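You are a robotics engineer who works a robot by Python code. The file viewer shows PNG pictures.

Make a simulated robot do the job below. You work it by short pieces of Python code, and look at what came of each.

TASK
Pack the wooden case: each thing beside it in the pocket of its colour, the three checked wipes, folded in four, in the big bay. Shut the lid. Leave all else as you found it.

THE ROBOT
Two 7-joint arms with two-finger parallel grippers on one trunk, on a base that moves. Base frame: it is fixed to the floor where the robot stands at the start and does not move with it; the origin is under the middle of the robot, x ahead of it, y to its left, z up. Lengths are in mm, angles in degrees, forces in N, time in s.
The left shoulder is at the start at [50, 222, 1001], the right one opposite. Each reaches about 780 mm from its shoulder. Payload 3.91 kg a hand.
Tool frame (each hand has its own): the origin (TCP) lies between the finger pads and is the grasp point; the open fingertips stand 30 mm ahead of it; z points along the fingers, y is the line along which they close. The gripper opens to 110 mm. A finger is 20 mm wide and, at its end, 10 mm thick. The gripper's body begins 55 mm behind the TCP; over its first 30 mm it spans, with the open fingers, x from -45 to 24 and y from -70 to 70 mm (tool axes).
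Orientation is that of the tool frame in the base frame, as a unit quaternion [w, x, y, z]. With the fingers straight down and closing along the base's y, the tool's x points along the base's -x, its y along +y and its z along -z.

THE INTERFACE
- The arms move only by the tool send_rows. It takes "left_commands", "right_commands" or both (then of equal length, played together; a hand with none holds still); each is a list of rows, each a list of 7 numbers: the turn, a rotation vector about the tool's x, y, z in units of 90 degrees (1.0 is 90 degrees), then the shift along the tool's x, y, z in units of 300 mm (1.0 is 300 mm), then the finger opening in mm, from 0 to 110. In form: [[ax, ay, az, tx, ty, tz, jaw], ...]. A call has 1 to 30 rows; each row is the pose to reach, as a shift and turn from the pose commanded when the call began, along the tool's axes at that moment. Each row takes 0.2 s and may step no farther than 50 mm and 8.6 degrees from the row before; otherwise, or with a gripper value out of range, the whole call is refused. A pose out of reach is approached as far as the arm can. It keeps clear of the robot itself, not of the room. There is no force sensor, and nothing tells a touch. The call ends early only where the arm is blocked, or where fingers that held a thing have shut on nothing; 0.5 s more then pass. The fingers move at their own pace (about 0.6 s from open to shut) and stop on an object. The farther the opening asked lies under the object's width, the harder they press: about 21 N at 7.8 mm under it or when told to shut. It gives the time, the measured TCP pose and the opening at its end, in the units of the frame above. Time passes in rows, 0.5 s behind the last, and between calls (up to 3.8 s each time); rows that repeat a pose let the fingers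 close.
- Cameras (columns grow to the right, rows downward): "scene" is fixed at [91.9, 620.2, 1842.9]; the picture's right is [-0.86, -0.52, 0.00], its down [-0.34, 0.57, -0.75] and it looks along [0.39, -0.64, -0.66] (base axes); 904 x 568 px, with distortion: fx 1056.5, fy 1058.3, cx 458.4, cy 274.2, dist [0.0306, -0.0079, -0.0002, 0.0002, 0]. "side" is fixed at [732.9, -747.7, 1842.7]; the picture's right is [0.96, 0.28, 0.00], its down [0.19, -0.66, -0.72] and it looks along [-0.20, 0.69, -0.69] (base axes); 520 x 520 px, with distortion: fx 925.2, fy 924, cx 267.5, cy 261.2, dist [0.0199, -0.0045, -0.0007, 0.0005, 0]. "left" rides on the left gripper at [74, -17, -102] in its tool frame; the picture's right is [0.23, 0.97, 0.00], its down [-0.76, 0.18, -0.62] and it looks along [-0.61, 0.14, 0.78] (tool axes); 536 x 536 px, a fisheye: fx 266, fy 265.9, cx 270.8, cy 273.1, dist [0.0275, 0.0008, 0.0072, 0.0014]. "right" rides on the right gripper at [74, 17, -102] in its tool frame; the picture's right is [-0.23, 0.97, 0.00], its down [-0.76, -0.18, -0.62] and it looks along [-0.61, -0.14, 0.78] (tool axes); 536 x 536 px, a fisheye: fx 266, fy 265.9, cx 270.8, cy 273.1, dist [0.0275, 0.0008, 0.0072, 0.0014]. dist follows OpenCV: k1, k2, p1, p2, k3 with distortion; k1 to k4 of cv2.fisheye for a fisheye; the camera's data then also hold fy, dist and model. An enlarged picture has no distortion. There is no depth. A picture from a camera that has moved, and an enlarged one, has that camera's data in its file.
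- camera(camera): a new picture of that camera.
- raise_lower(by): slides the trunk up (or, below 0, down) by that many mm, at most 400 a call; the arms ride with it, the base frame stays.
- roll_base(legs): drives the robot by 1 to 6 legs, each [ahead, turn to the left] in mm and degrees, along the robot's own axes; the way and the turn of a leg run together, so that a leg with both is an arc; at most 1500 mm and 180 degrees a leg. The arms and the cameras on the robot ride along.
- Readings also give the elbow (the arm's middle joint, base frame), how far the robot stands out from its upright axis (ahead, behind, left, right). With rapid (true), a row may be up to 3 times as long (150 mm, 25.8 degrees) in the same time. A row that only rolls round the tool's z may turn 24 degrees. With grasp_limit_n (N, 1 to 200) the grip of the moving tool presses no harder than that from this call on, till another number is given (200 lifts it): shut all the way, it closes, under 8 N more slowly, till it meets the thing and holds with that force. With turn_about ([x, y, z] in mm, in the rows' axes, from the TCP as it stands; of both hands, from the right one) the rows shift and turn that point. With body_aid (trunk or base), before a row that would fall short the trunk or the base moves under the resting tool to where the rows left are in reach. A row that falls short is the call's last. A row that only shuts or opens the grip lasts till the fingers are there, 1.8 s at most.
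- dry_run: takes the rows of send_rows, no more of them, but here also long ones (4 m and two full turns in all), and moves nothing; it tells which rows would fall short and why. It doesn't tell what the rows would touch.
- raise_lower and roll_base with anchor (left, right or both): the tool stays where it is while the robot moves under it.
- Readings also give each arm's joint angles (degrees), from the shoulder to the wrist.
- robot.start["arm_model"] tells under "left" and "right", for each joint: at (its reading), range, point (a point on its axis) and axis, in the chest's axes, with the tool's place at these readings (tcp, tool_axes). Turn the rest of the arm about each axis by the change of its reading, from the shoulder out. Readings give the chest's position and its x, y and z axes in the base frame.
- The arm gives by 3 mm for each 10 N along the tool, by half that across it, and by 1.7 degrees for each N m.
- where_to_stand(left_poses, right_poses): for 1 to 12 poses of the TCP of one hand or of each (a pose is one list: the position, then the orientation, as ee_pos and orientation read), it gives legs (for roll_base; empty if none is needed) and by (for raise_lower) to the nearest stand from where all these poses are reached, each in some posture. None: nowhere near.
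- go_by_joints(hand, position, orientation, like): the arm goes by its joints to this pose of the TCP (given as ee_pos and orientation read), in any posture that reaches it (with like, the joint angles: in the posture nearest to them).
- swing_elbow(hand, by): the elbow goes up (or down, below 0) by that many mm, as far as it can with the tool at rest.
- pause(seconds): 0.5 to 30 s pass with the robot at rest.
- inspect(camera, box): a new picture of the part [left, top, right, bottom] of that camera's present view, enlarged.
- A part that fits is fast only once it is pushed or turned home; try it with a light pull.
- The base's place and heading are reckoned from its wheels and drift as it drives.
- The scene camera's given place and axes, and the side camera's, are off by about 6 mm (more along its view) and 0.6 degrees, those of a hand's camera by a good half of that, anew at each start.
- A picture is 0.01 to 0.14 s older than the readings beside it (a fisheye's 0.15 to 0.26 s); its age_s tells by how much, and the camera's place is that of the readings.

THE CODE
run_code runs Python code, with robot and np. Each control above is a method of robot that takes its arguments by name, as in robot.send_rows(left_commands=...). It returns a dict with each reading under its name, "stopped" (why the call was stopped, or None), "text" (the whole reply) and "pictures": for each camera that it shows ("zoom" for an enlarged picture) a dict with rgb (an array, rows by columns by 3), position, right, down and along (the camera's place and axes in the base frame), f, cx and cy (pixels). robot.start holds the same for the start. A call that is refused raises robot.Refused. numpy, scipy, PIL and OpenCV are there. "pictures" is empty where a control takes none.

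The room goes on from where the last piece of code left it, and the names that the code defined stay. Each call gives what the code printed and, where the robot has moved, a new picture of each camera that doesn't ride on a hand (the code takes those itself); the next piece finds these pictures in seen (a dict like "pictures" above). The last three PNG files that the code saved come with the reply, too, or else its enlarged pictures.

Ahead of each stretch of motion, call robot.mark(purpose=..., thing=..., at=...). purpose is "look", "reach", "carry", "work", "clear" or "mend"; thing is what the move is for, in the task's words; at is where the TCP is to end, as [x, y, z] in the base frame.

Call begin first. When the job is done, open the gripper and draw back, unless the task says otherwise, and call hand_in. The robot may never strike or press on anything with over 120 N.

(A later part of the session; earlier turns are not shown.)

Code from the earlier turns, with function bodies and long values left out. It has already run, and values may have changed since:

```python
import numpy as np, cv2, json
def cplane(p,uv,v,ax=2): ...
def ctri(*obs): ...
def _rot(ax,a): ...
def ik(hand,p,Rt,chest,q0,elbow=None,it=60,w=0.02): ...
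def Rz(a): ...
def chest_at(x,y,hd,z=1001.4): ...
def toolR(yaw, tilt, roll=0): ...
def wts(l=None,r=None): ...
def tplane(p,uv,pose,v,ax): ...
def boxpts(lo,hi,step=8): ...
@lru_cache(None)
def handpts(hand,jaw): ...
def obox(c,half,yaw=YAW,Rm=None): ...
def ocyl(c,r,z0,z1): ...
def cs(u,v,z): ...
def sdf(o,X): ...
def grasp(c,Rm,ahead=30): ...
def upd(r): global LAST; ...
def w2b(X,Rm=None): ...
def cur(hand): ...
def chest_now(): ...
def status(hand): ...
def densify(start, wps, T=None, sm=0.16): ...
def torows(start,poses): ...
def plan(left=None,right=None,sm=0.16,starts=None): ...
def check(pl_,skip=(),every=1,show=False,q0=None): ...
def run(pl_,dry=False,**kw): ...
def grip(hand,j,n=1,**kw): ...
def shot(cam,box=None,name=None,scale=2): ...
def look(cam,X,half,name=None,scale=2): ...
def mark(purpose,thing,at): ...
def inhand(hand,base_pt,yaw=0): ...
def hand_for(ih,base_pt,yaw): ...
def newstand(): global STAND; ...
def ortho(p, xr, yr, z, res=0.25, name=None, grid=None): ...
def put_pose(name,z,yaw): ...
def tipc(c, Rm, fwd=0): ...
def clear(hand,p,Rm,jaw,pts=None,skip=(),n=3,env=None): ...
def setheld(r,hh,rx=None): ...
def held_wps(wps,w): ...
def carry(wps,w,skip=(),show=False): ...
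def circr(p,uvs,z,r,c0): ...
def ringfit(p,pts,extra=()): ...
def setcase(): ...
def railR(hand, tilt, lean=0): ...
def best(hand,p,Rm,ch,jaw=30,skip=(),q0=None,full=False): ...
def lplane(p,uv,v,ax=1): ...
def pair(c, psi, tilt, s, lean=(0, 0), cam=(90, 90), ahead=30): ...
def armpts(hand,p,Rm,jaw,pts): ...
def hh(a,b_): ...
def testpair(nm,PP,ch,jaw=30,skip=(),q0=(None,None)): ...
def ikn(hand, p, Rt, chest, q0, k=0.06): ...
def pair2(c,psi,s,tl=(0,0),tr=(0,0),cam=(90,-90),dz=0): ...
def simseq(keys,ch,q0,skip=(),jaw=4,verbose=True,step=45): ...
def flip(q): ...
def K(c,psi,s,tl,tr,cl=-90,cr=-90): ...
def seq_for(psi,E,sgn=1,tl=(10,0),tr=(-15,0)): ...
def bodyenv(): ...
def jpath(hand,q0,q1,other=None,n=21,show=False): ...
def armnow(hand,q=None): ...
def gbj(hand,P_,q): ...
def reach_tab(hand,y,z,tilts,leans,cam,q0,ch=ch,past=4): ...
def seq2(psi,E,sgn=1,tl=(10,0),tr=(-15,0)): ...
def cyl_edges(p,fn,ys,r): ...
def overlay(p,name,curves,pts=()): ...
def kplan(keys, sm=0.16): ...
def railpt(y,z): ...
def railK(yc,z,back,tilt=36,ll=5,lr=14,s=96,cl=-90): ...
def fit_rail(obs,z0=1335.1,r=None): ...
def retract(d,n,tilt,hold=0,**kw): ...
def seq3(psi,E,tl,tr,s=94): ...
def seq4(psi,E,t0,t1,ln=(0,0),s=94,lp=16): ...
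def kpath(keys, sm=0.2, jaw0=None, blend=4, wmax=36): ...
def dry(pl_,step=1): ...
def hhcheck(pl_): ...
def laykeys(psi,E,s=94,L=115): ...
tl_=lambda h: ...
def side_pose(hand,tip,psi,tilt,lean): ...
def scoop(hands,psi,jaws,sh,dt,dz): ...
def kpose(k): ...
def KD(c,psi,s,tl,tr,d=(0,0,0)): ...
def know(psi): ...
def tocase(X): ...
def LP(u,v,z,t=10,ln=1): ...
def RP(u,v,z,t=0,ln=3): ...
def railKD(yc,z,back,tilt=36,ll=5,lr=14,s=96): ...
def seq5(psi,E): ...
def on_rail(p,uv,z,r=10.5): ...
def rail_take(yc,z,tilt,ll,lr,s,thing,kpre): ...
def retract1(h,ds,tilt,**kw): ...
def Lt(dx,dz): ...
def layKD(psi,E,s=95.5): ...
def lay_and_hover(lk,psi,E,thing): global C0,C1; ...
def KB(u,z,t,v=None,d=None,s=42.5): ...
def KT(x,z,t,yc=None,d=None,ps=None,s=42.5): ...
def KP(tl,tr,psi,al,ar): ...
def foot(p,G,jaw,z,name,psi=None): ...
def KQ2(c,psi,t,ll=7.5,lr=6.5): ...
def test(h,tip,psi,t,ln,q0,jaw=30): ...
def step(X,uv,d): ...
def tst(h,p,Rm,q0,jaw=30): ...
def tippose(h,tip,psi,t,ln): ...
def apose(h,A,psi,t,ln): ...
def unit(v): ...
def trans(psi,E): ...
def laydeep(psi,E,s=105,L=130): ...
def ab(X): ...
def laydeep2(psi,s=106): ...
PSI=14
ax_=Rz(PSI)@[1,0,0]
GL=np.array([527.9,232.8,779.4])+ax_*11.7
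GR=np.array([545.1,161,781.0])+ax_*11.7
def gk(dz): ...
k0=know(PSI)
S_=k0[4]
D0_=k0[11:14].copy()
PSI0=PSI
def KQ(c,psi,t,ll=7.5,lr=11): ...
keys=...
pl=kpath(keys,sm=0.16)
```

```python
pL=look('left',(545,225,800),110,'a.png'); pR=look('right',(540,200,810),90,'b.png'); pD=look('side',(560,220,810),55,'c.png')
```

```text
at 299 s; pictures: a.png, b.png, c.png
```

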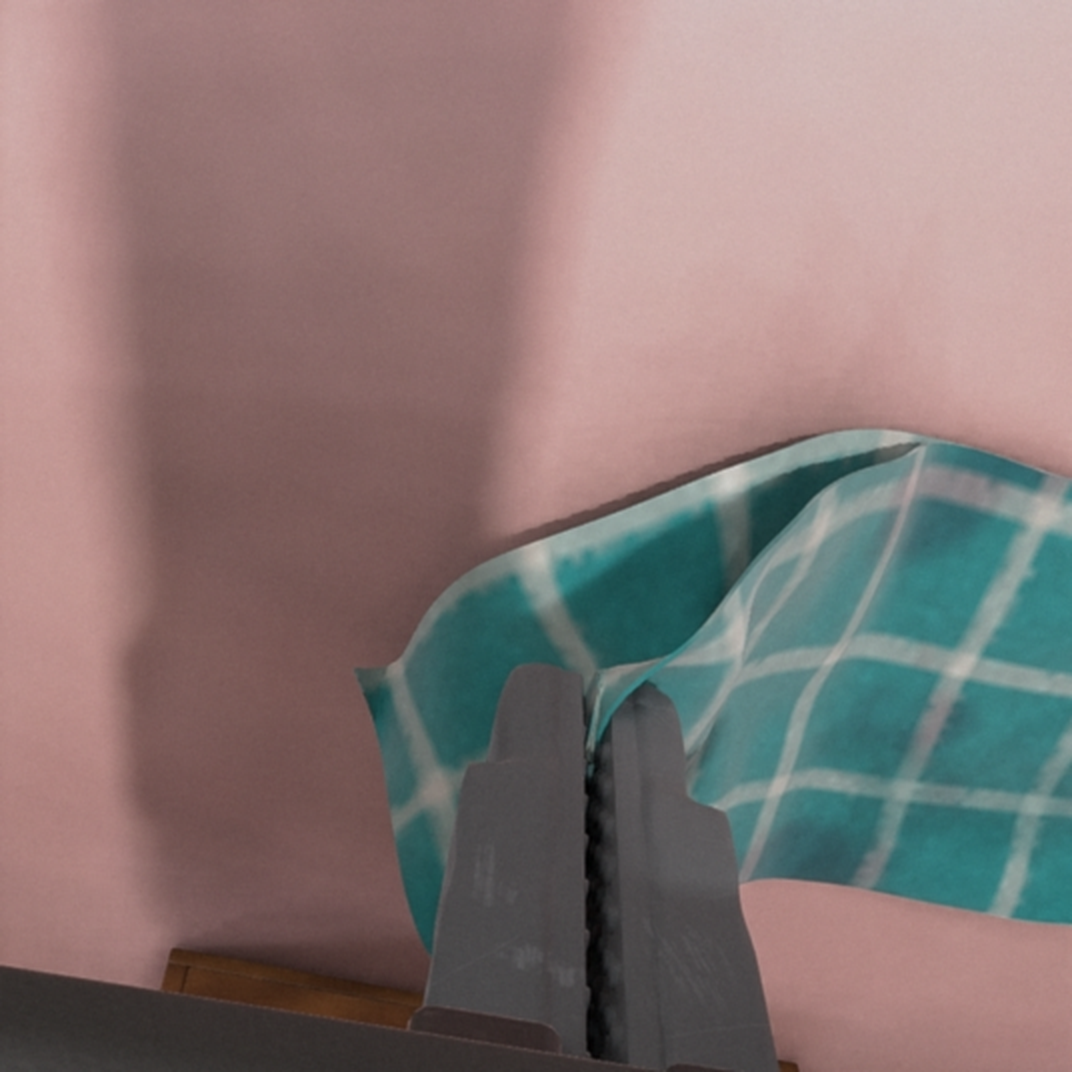

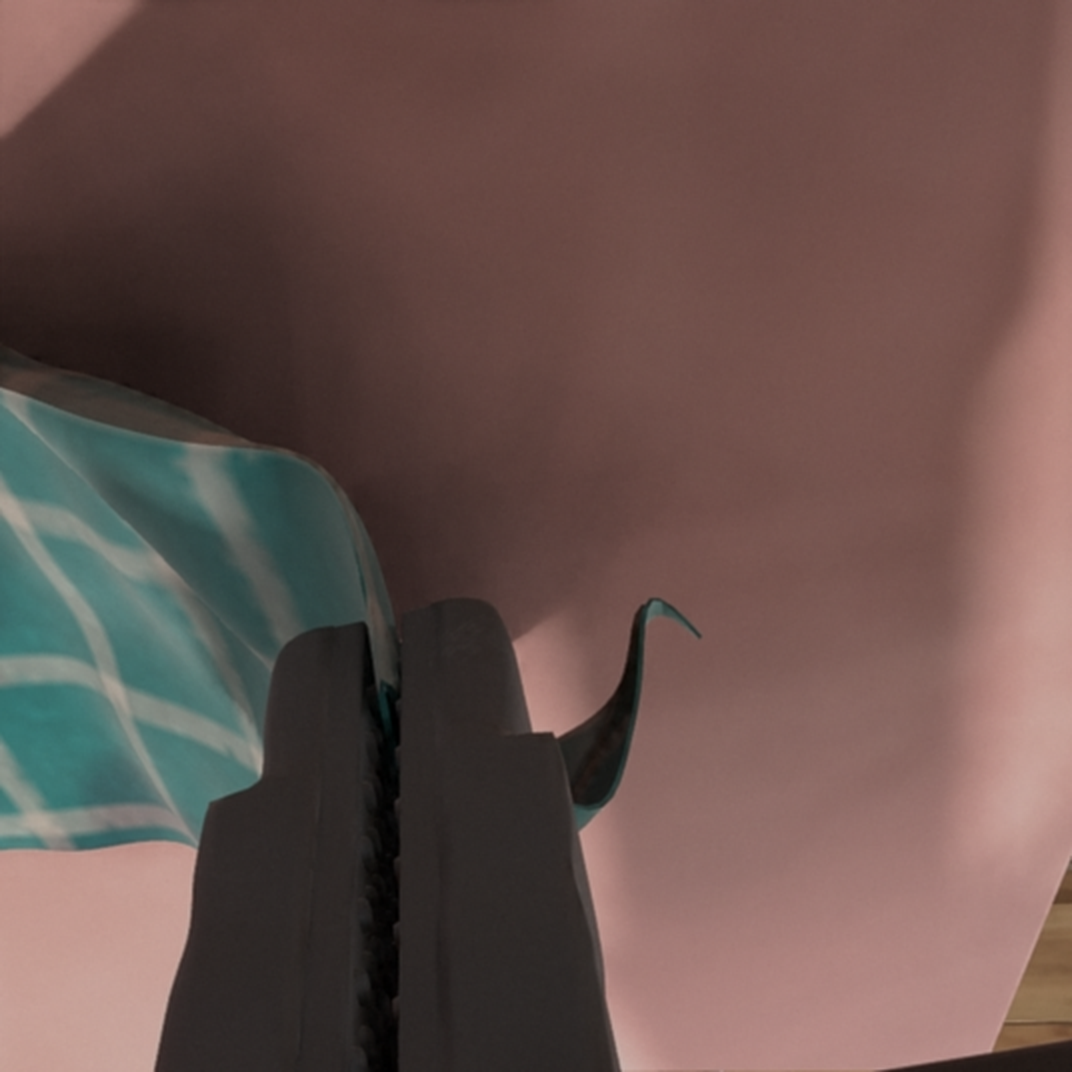

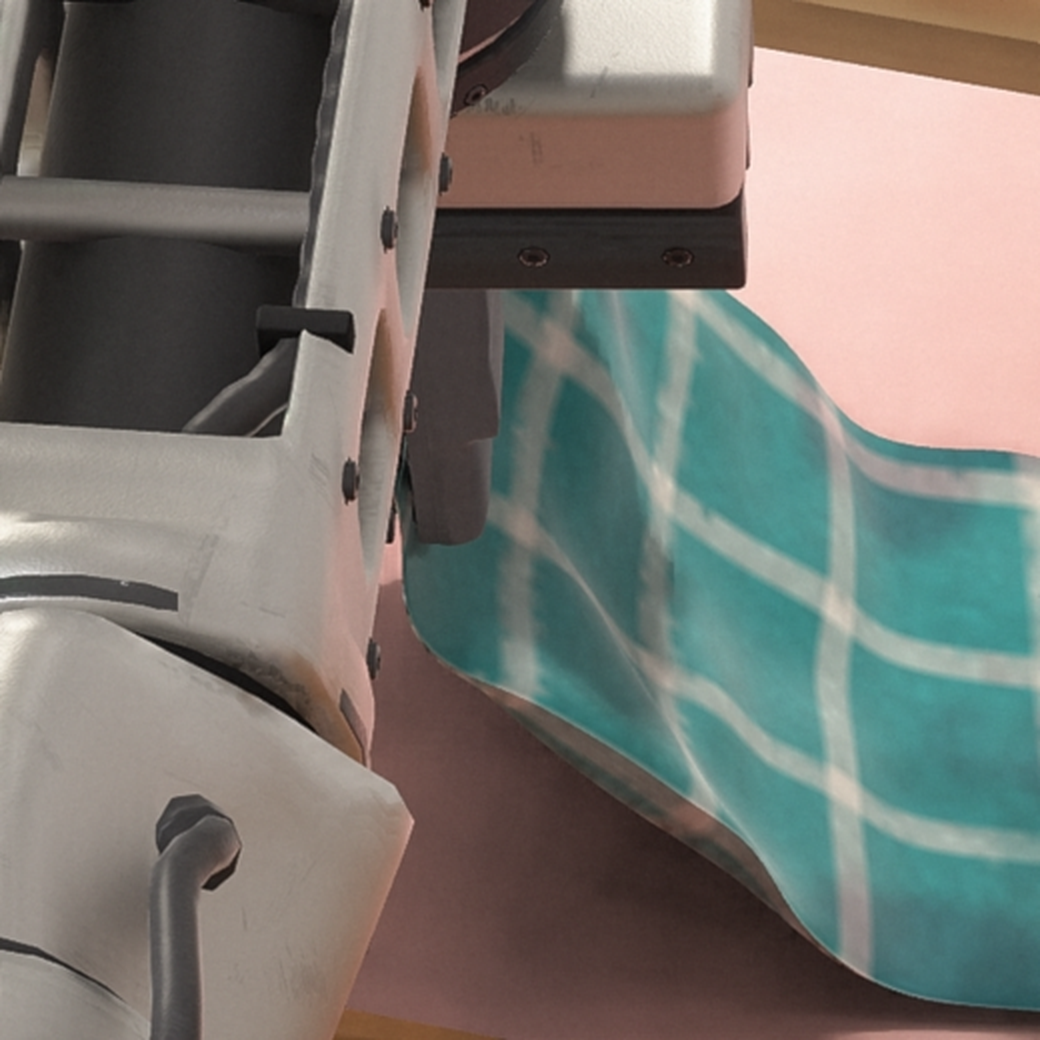

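```python
print('corner',ctri((pL,(356,668)),(pR,(702,637))))
print('kink',ctri((pL,(390,665)),(pR,(655,600))))
for uv in ((460,578),(535,545),(725,472),(880,430),(920,443),(1055,478)): print(uv,[cplane(pL,uv,z).round(0)[:2] for z in (779,790,800)])
for uv in ((393,825),(430,950),(433,795)): print(uv,[cplane(pL,uv,z).round(0)[:2] for z in (800,820,840)])
for uv in ((645,680),(625,785),(580,820)): print(uv,[cplane(pR,uv,z).round(0)[:2] for z in (780,800,820,840)])
pF=shot('left'); ortho(pF,(470,790),(110,340),781,0.33,'c.png',20)
```

```text
corner (array([511.6, 207.4, 811.3]), [0.2, 0.2])
kink (array([518.3, 205.7, 804.4]), [0.2, 0.2])
(460, 578) [array([529., 215.]), array([528., 221.]), array([526., 227.])]
(535, 545) [array([542., 228.]), array([539., 233.]), array([537., 238.])]
(725, 472) [array([572., 257.]), array([568., 261.]), array([564., 264.])]
(880, 430) [array([596., 276.]), array([591., 278.]), array([586., 281.])]
(920, 443) [array([606., 277.]), array([600., 279.]), array([594., 282.])]
(1055, 478) [array([637., 281.]), array([629., 284.]), array([622., 286.])]
(393, 825) [array([532., 160.]), array([528., 178.]), array([524., 196.])]
(430, 950) [array([554., 118.]), array([547., 141.]), array([541., 164.])]
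(433, 795) [array([538., 172.]), array([533., 189.]), array([528., 206.])]
(645, 680) [array([516., 242.]), array([518., 225.]), array([521., 208.]), array([523., 191.])]
(625, 785) [array([518., 269.]), array([520., 250.]), array([522., 230.]), array([525., 210.])]
(580, 820) [array([527., 279.]), array([528., 258.]), array([529., 238.]), array([530., 217.])]
at 299 s; pictures: c.png
```

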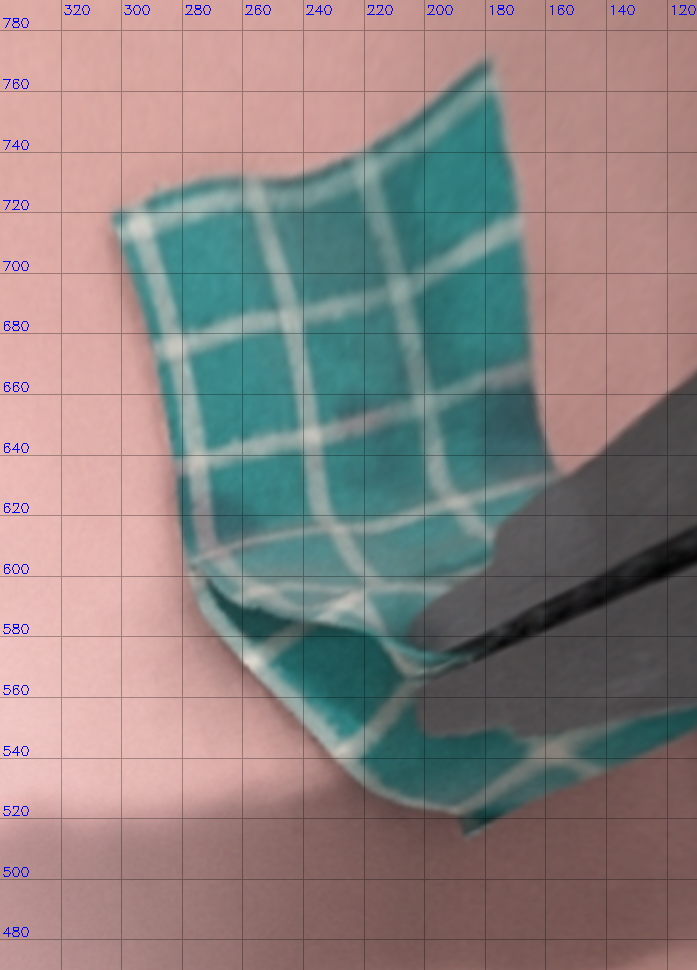

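```python
keys=[(know(10),0,0),(KP((522,243,845),(534,171,842),11,(6,8),(6,10)),0,50),(KP((508,240,822),(521,168,814),12,(6,7),(6,11)),0,50),(KP((501,235,803),(516,164,795),12,(6,7),(6,12)),0,40)]
pl=kpath(keys,sm=0.16); hhcheck(pl); mark('mend','teal checked wipe',kpose(keys[-1][0])[0][0]); r=run(pl)
pL=look('left',(530,235,785),90,'a.png'); pR=look('right',(525,195,785),90,'b.png')
```

```text
start off by [np.float64(0.0), np.float64(0.0)] rows 11
hand-hand (np.float64(11.0), 0) margins {'left': (np.float64(8.0), 'j4', 0), 'right': (np.float64(27.0), 'j6', 0)} clear {'left': (131.2, 'body', 'cF', 10), 'right': (32.7, 'cam', 'cF', 10)} end q {'left': array([  53.,   56., -108.,  132.,   32.,  -66.,   11.]), 'right': array([ 43.,   8., -94., 102.,  37., -78.,  -4.])}
left err [ 0.   0.4 -0.6] deg [-0.4 -0.1 -0.2]
left p [497.2 238.3 832. ] tip [501.  235.2 802.4] z [ 0.13 -0.1  -0.99] y [0.97 0.2  0.1 ] grip 2.2 q [53.3, 55.7, -109.0, 132.0, 31.4, -65.2, 11.1] elb [442.0, 527.0, 1125.0] chest [268.9, 61.4, 1239.8] t 301.2
right err [ 0.6  0.1 -0.3] deg [-0.  -0.4 -0. ]
right p [514.9 157.4 823.9] tip [516.9 164.1 794.7] z [ 0.06  0.22 -0.97] y [-0.97 -0.21 -0.11] grip 2.3 q [42.7, 7.8, -93.7, 102.0, 36.7, -78.4, -4.7] elb [530.0, -170.0, 1020.0] chest [268.9, 61.4, 1239.8] t 301.2
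at 301 s; pictures: scene, side, a.png, b.png
```

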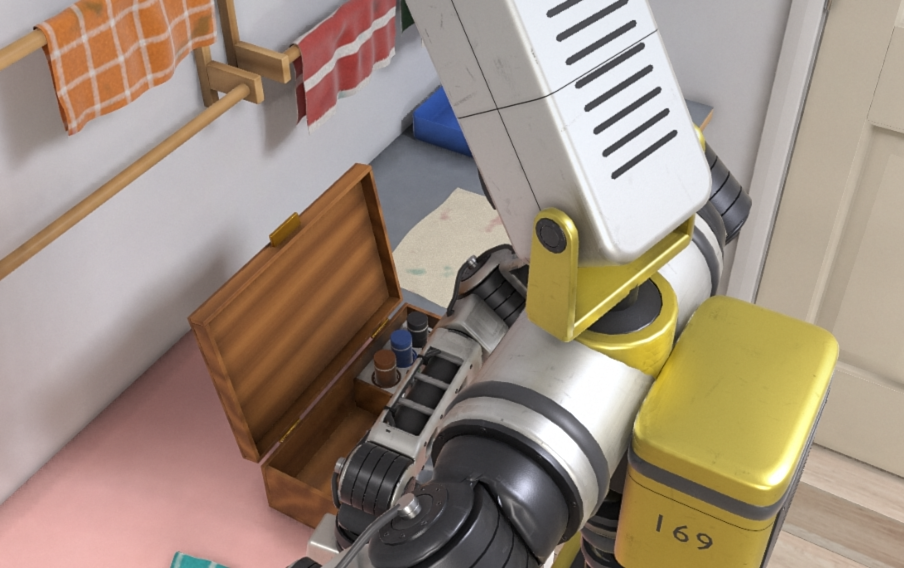

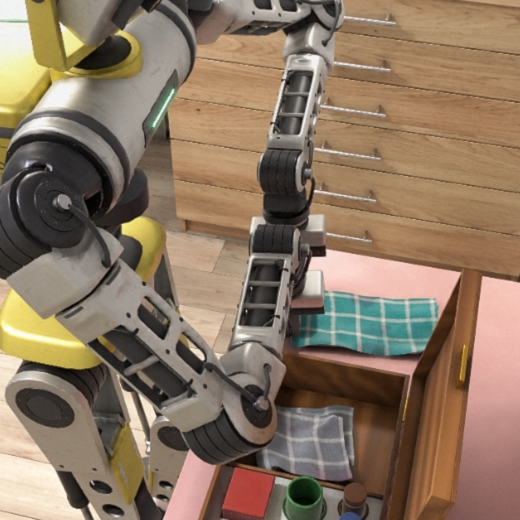

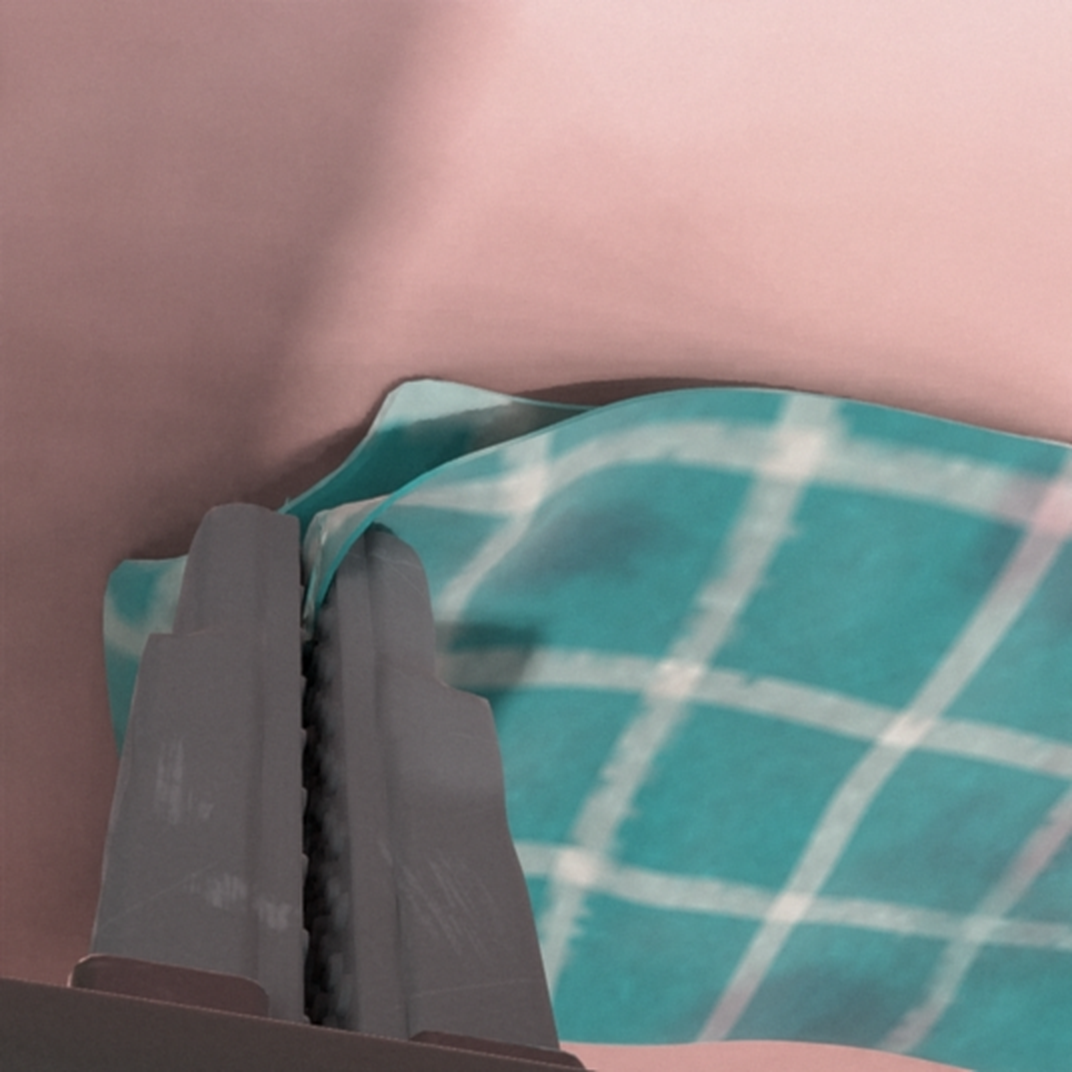

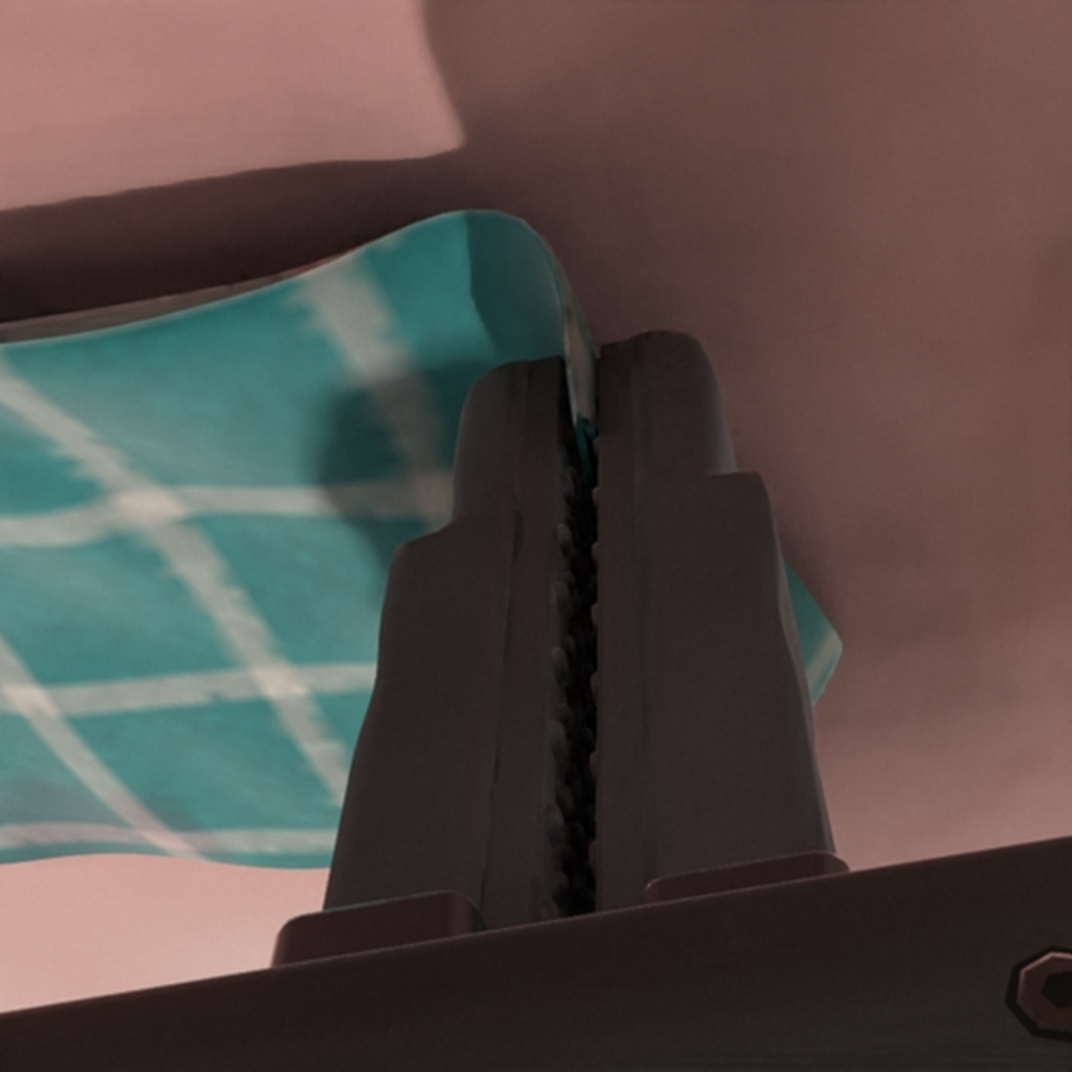

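```python
z1=look('left',(497,232,785),42,'a.png'); z2=look('right',(487,215,788),40,'b.png')
for uv in ((420,380),(510,398),(375,430),(335,472),(288,500),(120,560),(105,600),(118,750)): print(uv,[cplane(pL,uv,z).round(0)[:2] for z in (779,785,792)])
print(ctri((pL,(110,575)),(pR,(842,648))))
```

```text
(420, 380) [array([510., 253.]), array([508., 256.]), array([505., 259.])]
(510, 398) [array([521., 255.]), array([519., 258.]), array([515., 261.])]
(375, 430) [array([509., 246.]), array([506., 249.]), array([504., 252.])]
(335, 472) [array([507., 239.]), array([505., 242.]), array([502., 246.])]
(288, 500) [array([503., 233.]), array([501., 236.]), array([499., 241.])]
(120, 560) [array([487., 217.]), array([486., 221.]), array([484., 226.])]
(105, 600) [array([487., 210.]), array([486., 215.]), array([484., 220.])]
(118, 750) [array([498., 185.]), array([496., 190.]), array([494., 197.])]
(array([486.4, 216.1, 781.7]), [0.3, 0.3])
at 301 s; pictures: a.png, b.png
```

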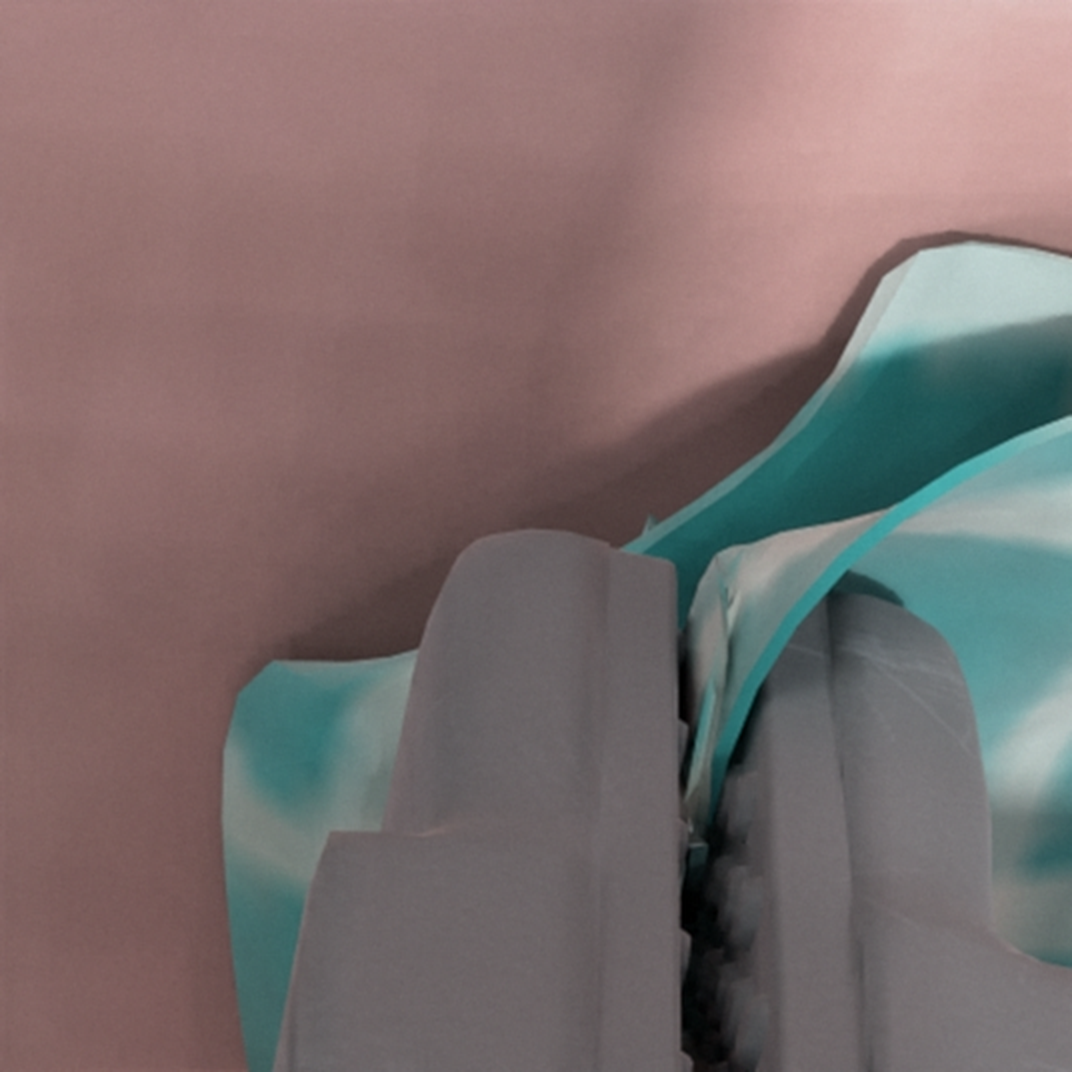

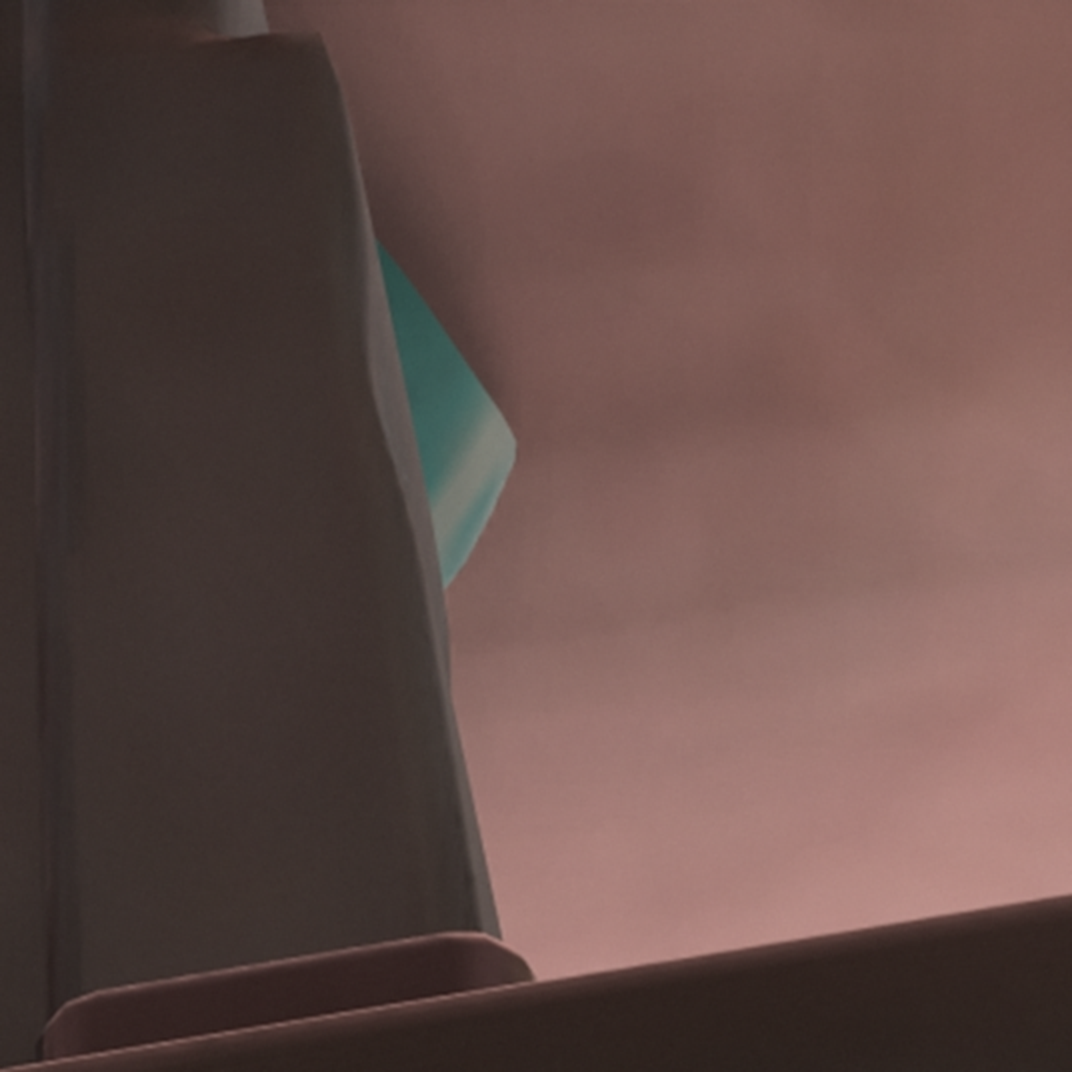

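```python
keys=[(know(12),0,0),(KP((506,246,824),(523,175,816),12,(6,7),(6,12)),0,50),(KP((506,254,824),(524,183,815),12,(6,7),(6,12)),0,40),
      (KP((507,236,812),(522,165,802),12,(6,7),(6,12)),0,45),(KP((509,220,800),(524,149,789),12,(5,7),(5,12)),0,40)]
pl=kpath(keys,sm=0.12); hhcheck(pl); mark('mend','teal checked wipe',kpose(keys[-1][0])[0][0]); r=run(pl)
pL=look('left',(520,225,785),75,'a.png'); pR=look('right',(520,195,785),90,'b.png')
```

```text
start off by [np.float64(0.0), np.float64(0.0)] rows 11
hand-hand (np.float64(16.0), 0) margins {'left': (np.float64(9.0), 'j4', 2), 'right': (np.float64(28.0), 'j2', 3)} clear {'left': (116.0, 'body', 'cF', 10), 'right': (27.6, 'body', 'cF', 10)} end q {'left': array([  54.,   52., -108.,  130.,   34.,  -67.,   12.]), 'right': array([ 43.,  11., -93., 102.,  39., -77.,  -7.])}
left err [ 0.8 -0.4 -0.3] deg [ 0.1 -0.1 -0. ]
left p [506.5 222.6 829.4] tip [509.8 219.6 799.7] z [ 0.11 -0.1  -0.99] y [0.97 0.21 0.09] grip 2.2 q [53.4, 51.6, -107.2, 129.5, 34.5, -67.1, 11.3] elb [456.0, 514.0, 1116.0] chest [269.0, 61.4, 1239.8] t 303.7
right err [-0.4 -0.4  0.2] deg [ 0.3 -0.2  0.1]
right p [522.4 142.  818.4] tip [523.7 148.8 789.2] z [ 0.04  0.23 -0.97] y [-0.97 -0.21 -0.09] grip 2.3 q [42.6, 10.9, -92.8, 102.6, 38.3, -76.6, -7.0] elb [530.0, -186.0, 1021.0] chest [269.0, 61.4, 1239.8] t 303.7
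at 304 s; pictures: scene, side, a.png, b.png
```

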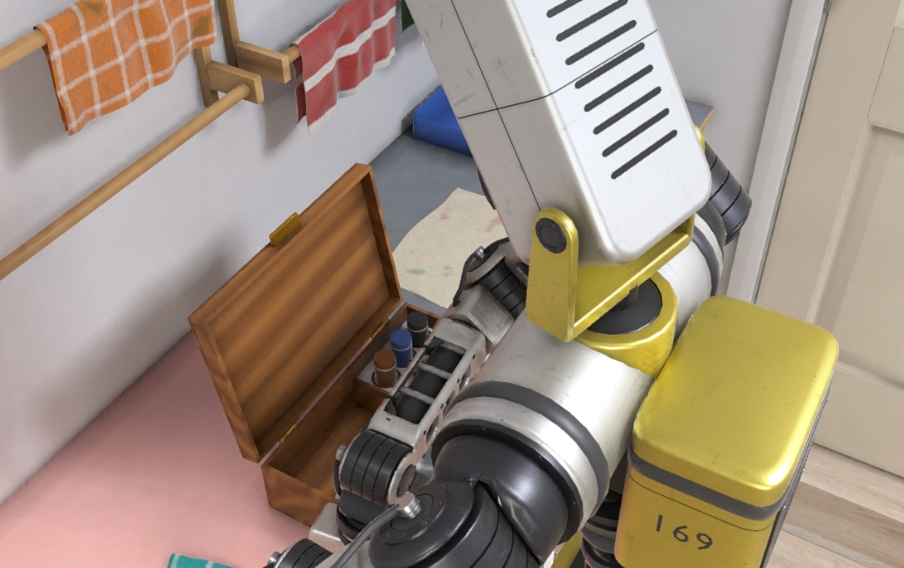

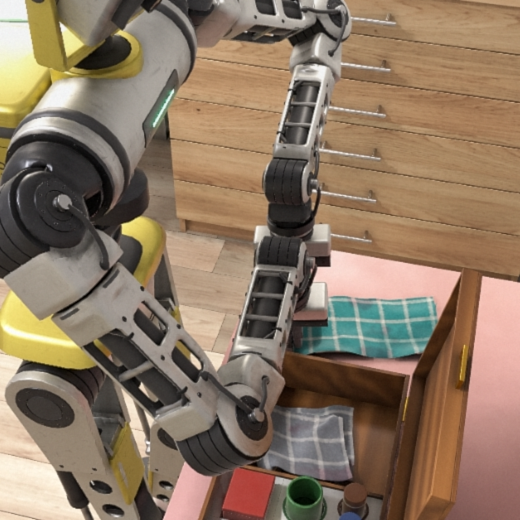

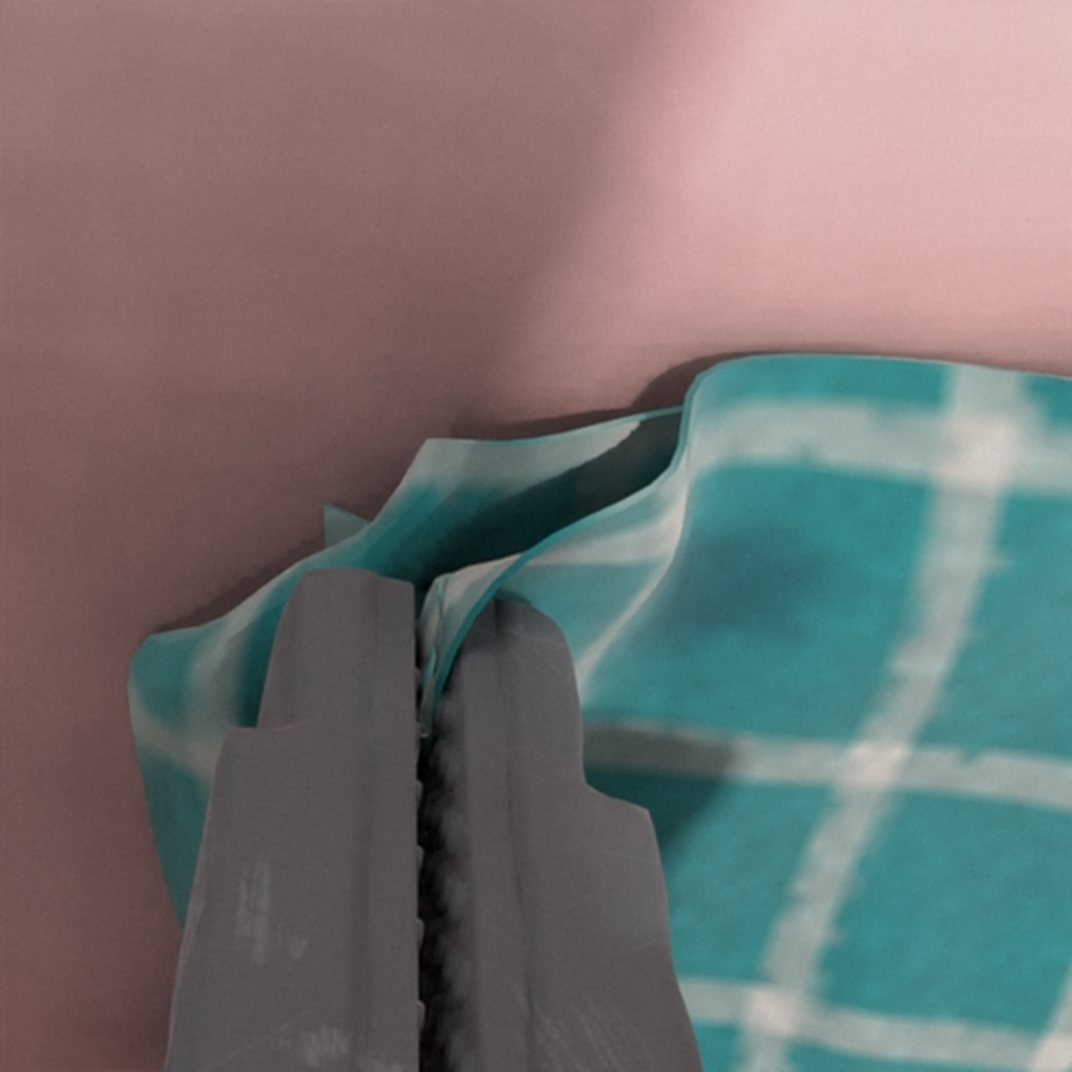

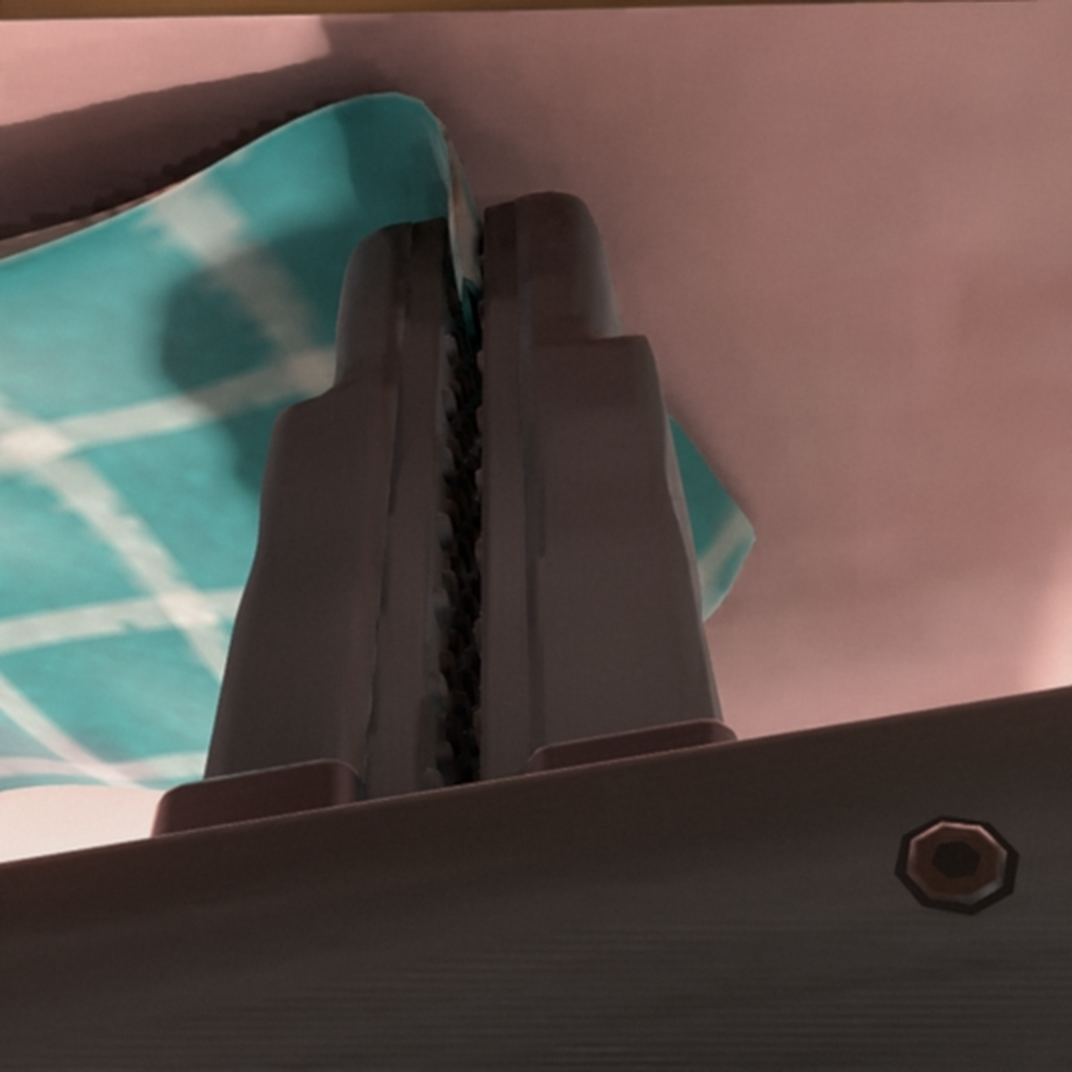

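```python
tr0=tl_('right')
keys=[(know(12),0,0),(KP((505,215,797),tr0,12,(8,9),(5,17)),0,12),(KP((503,215,800),tr0,12,(8,9),(5,17.5)),(18,0),4),(KP((501,214,826),tr0,12,(5,9),(5,18)),(40,0),45)]
pl=kpath(keys,sm=0.12); hhcheck(pl); dry(pl)
```

```text
start off by [np.float64(0.0), np.float64(0.0)] rows 13
hand-hand (np.float64(17.0), 0) margins {'left': (np.float64(9.0), 'j4', 10), 'right': (np.float64(34.0), 'j2', 0)} clear {'left': (113.2, 'body', 'cF', 3), 'right': (17.5, 'cam', 'cF', 12)} end q {'left': array([  55.,   54., -106.,  135.,   35.,  -69.,   12.]), 'right': array([ 41.,  15., -92., 104.,  39., -70., -10.])}
every row is in reach
at 304 s; pictures: scene, side
```

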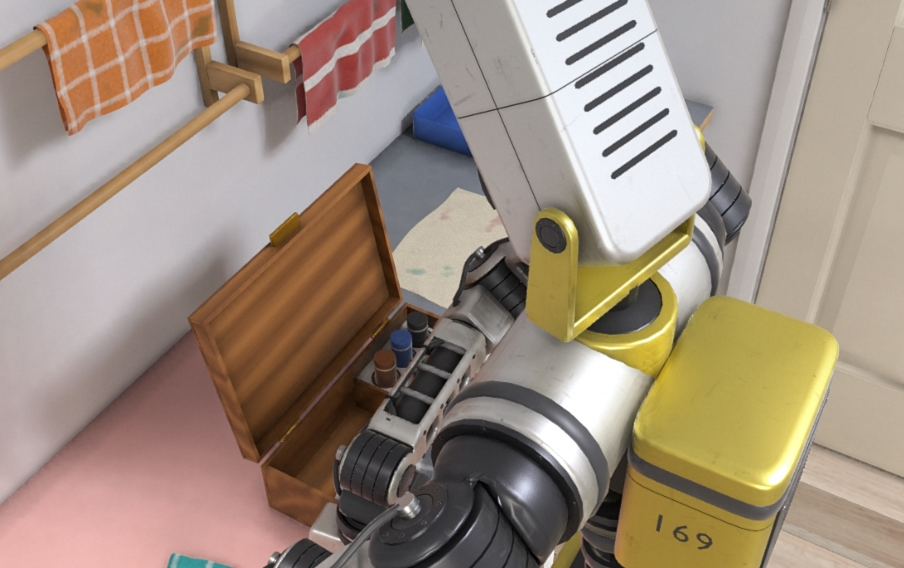

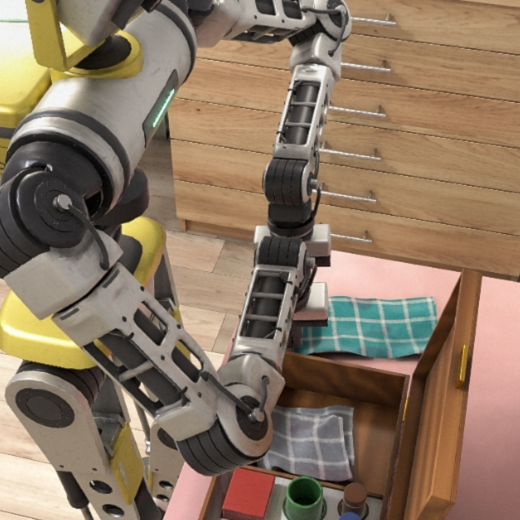

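```python
keys=[(know(12),0,0),(KP((505,215,797),tr0,12,(8,9),(5,15)),0,15),(KP((503,215,800),tr0,12,(8,9),(5,15.5)),(18,0),6),(KP((501,214,826),tr0,12,(5,9),(5,16)),(40,0),45)]
pl=kpath(keys,sm=0.12); hhcheck(pl); mark('mend','teal checked wipe',kpose(keys[-1][0])[0][0]); r=run(pl)
pL=look('left',(508,215,785),65,'a.png'); pR=look('right',(505,195,788),65,'b.png')
```

```text
start off by [np.float64(0.0), np.float64(0.0)] rows 11
hand-hand (np.float64(17.0), 0) margins {'left': (np.float64(9.0), 'j4', 8), 'right': (np.float64(34.0), 'j2', 0)} clear {'left': (113.3, 'body', 'cF', 2), 'right': (21.0, 'cam', 'cF', 9)} end q {'left': array([  55.,   54., -106.,  135.,   35.,  -69.,   12.]), 'right': array([ 42.,  14., -92., 104.,  39., -72.,  -9.])}
left err [-0.5  0.4  0.6] deg [-0.   0.1 -0. ]
left p [497.  218.4 856.1] tip [500.5 214.3 826.6] z [ 0.12 -0.14 -0.98] y [0.97 0.21 0.09] grip 38.5 q [54.3, 54.1, -105.9, 135.3, 35.2, -68.7, 11.9] elb [450.0, 522.0, 1124.0] chest [268.9, 61.4, 1239.8] t 306.2
right err [ 0.3  0.  -0.7] deg [-0.2 -0.1 -0.1]
right p [523.3 140.2 817.2] tip [524.1 148.7 788.4] z [ 0.03  0.28 -0.96] y [-0.97 -0.2  -0.09] grip 2.3 q [41.8, 13.4, -92.0, 103.6, 38.7, -72.5, -8.5] elb [526.0, -199.0, 1020.0] chest [268.9, 61.4, 1239.8] t 306.2
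at 306 s; pictures: scene, side, a.png, b.png
```

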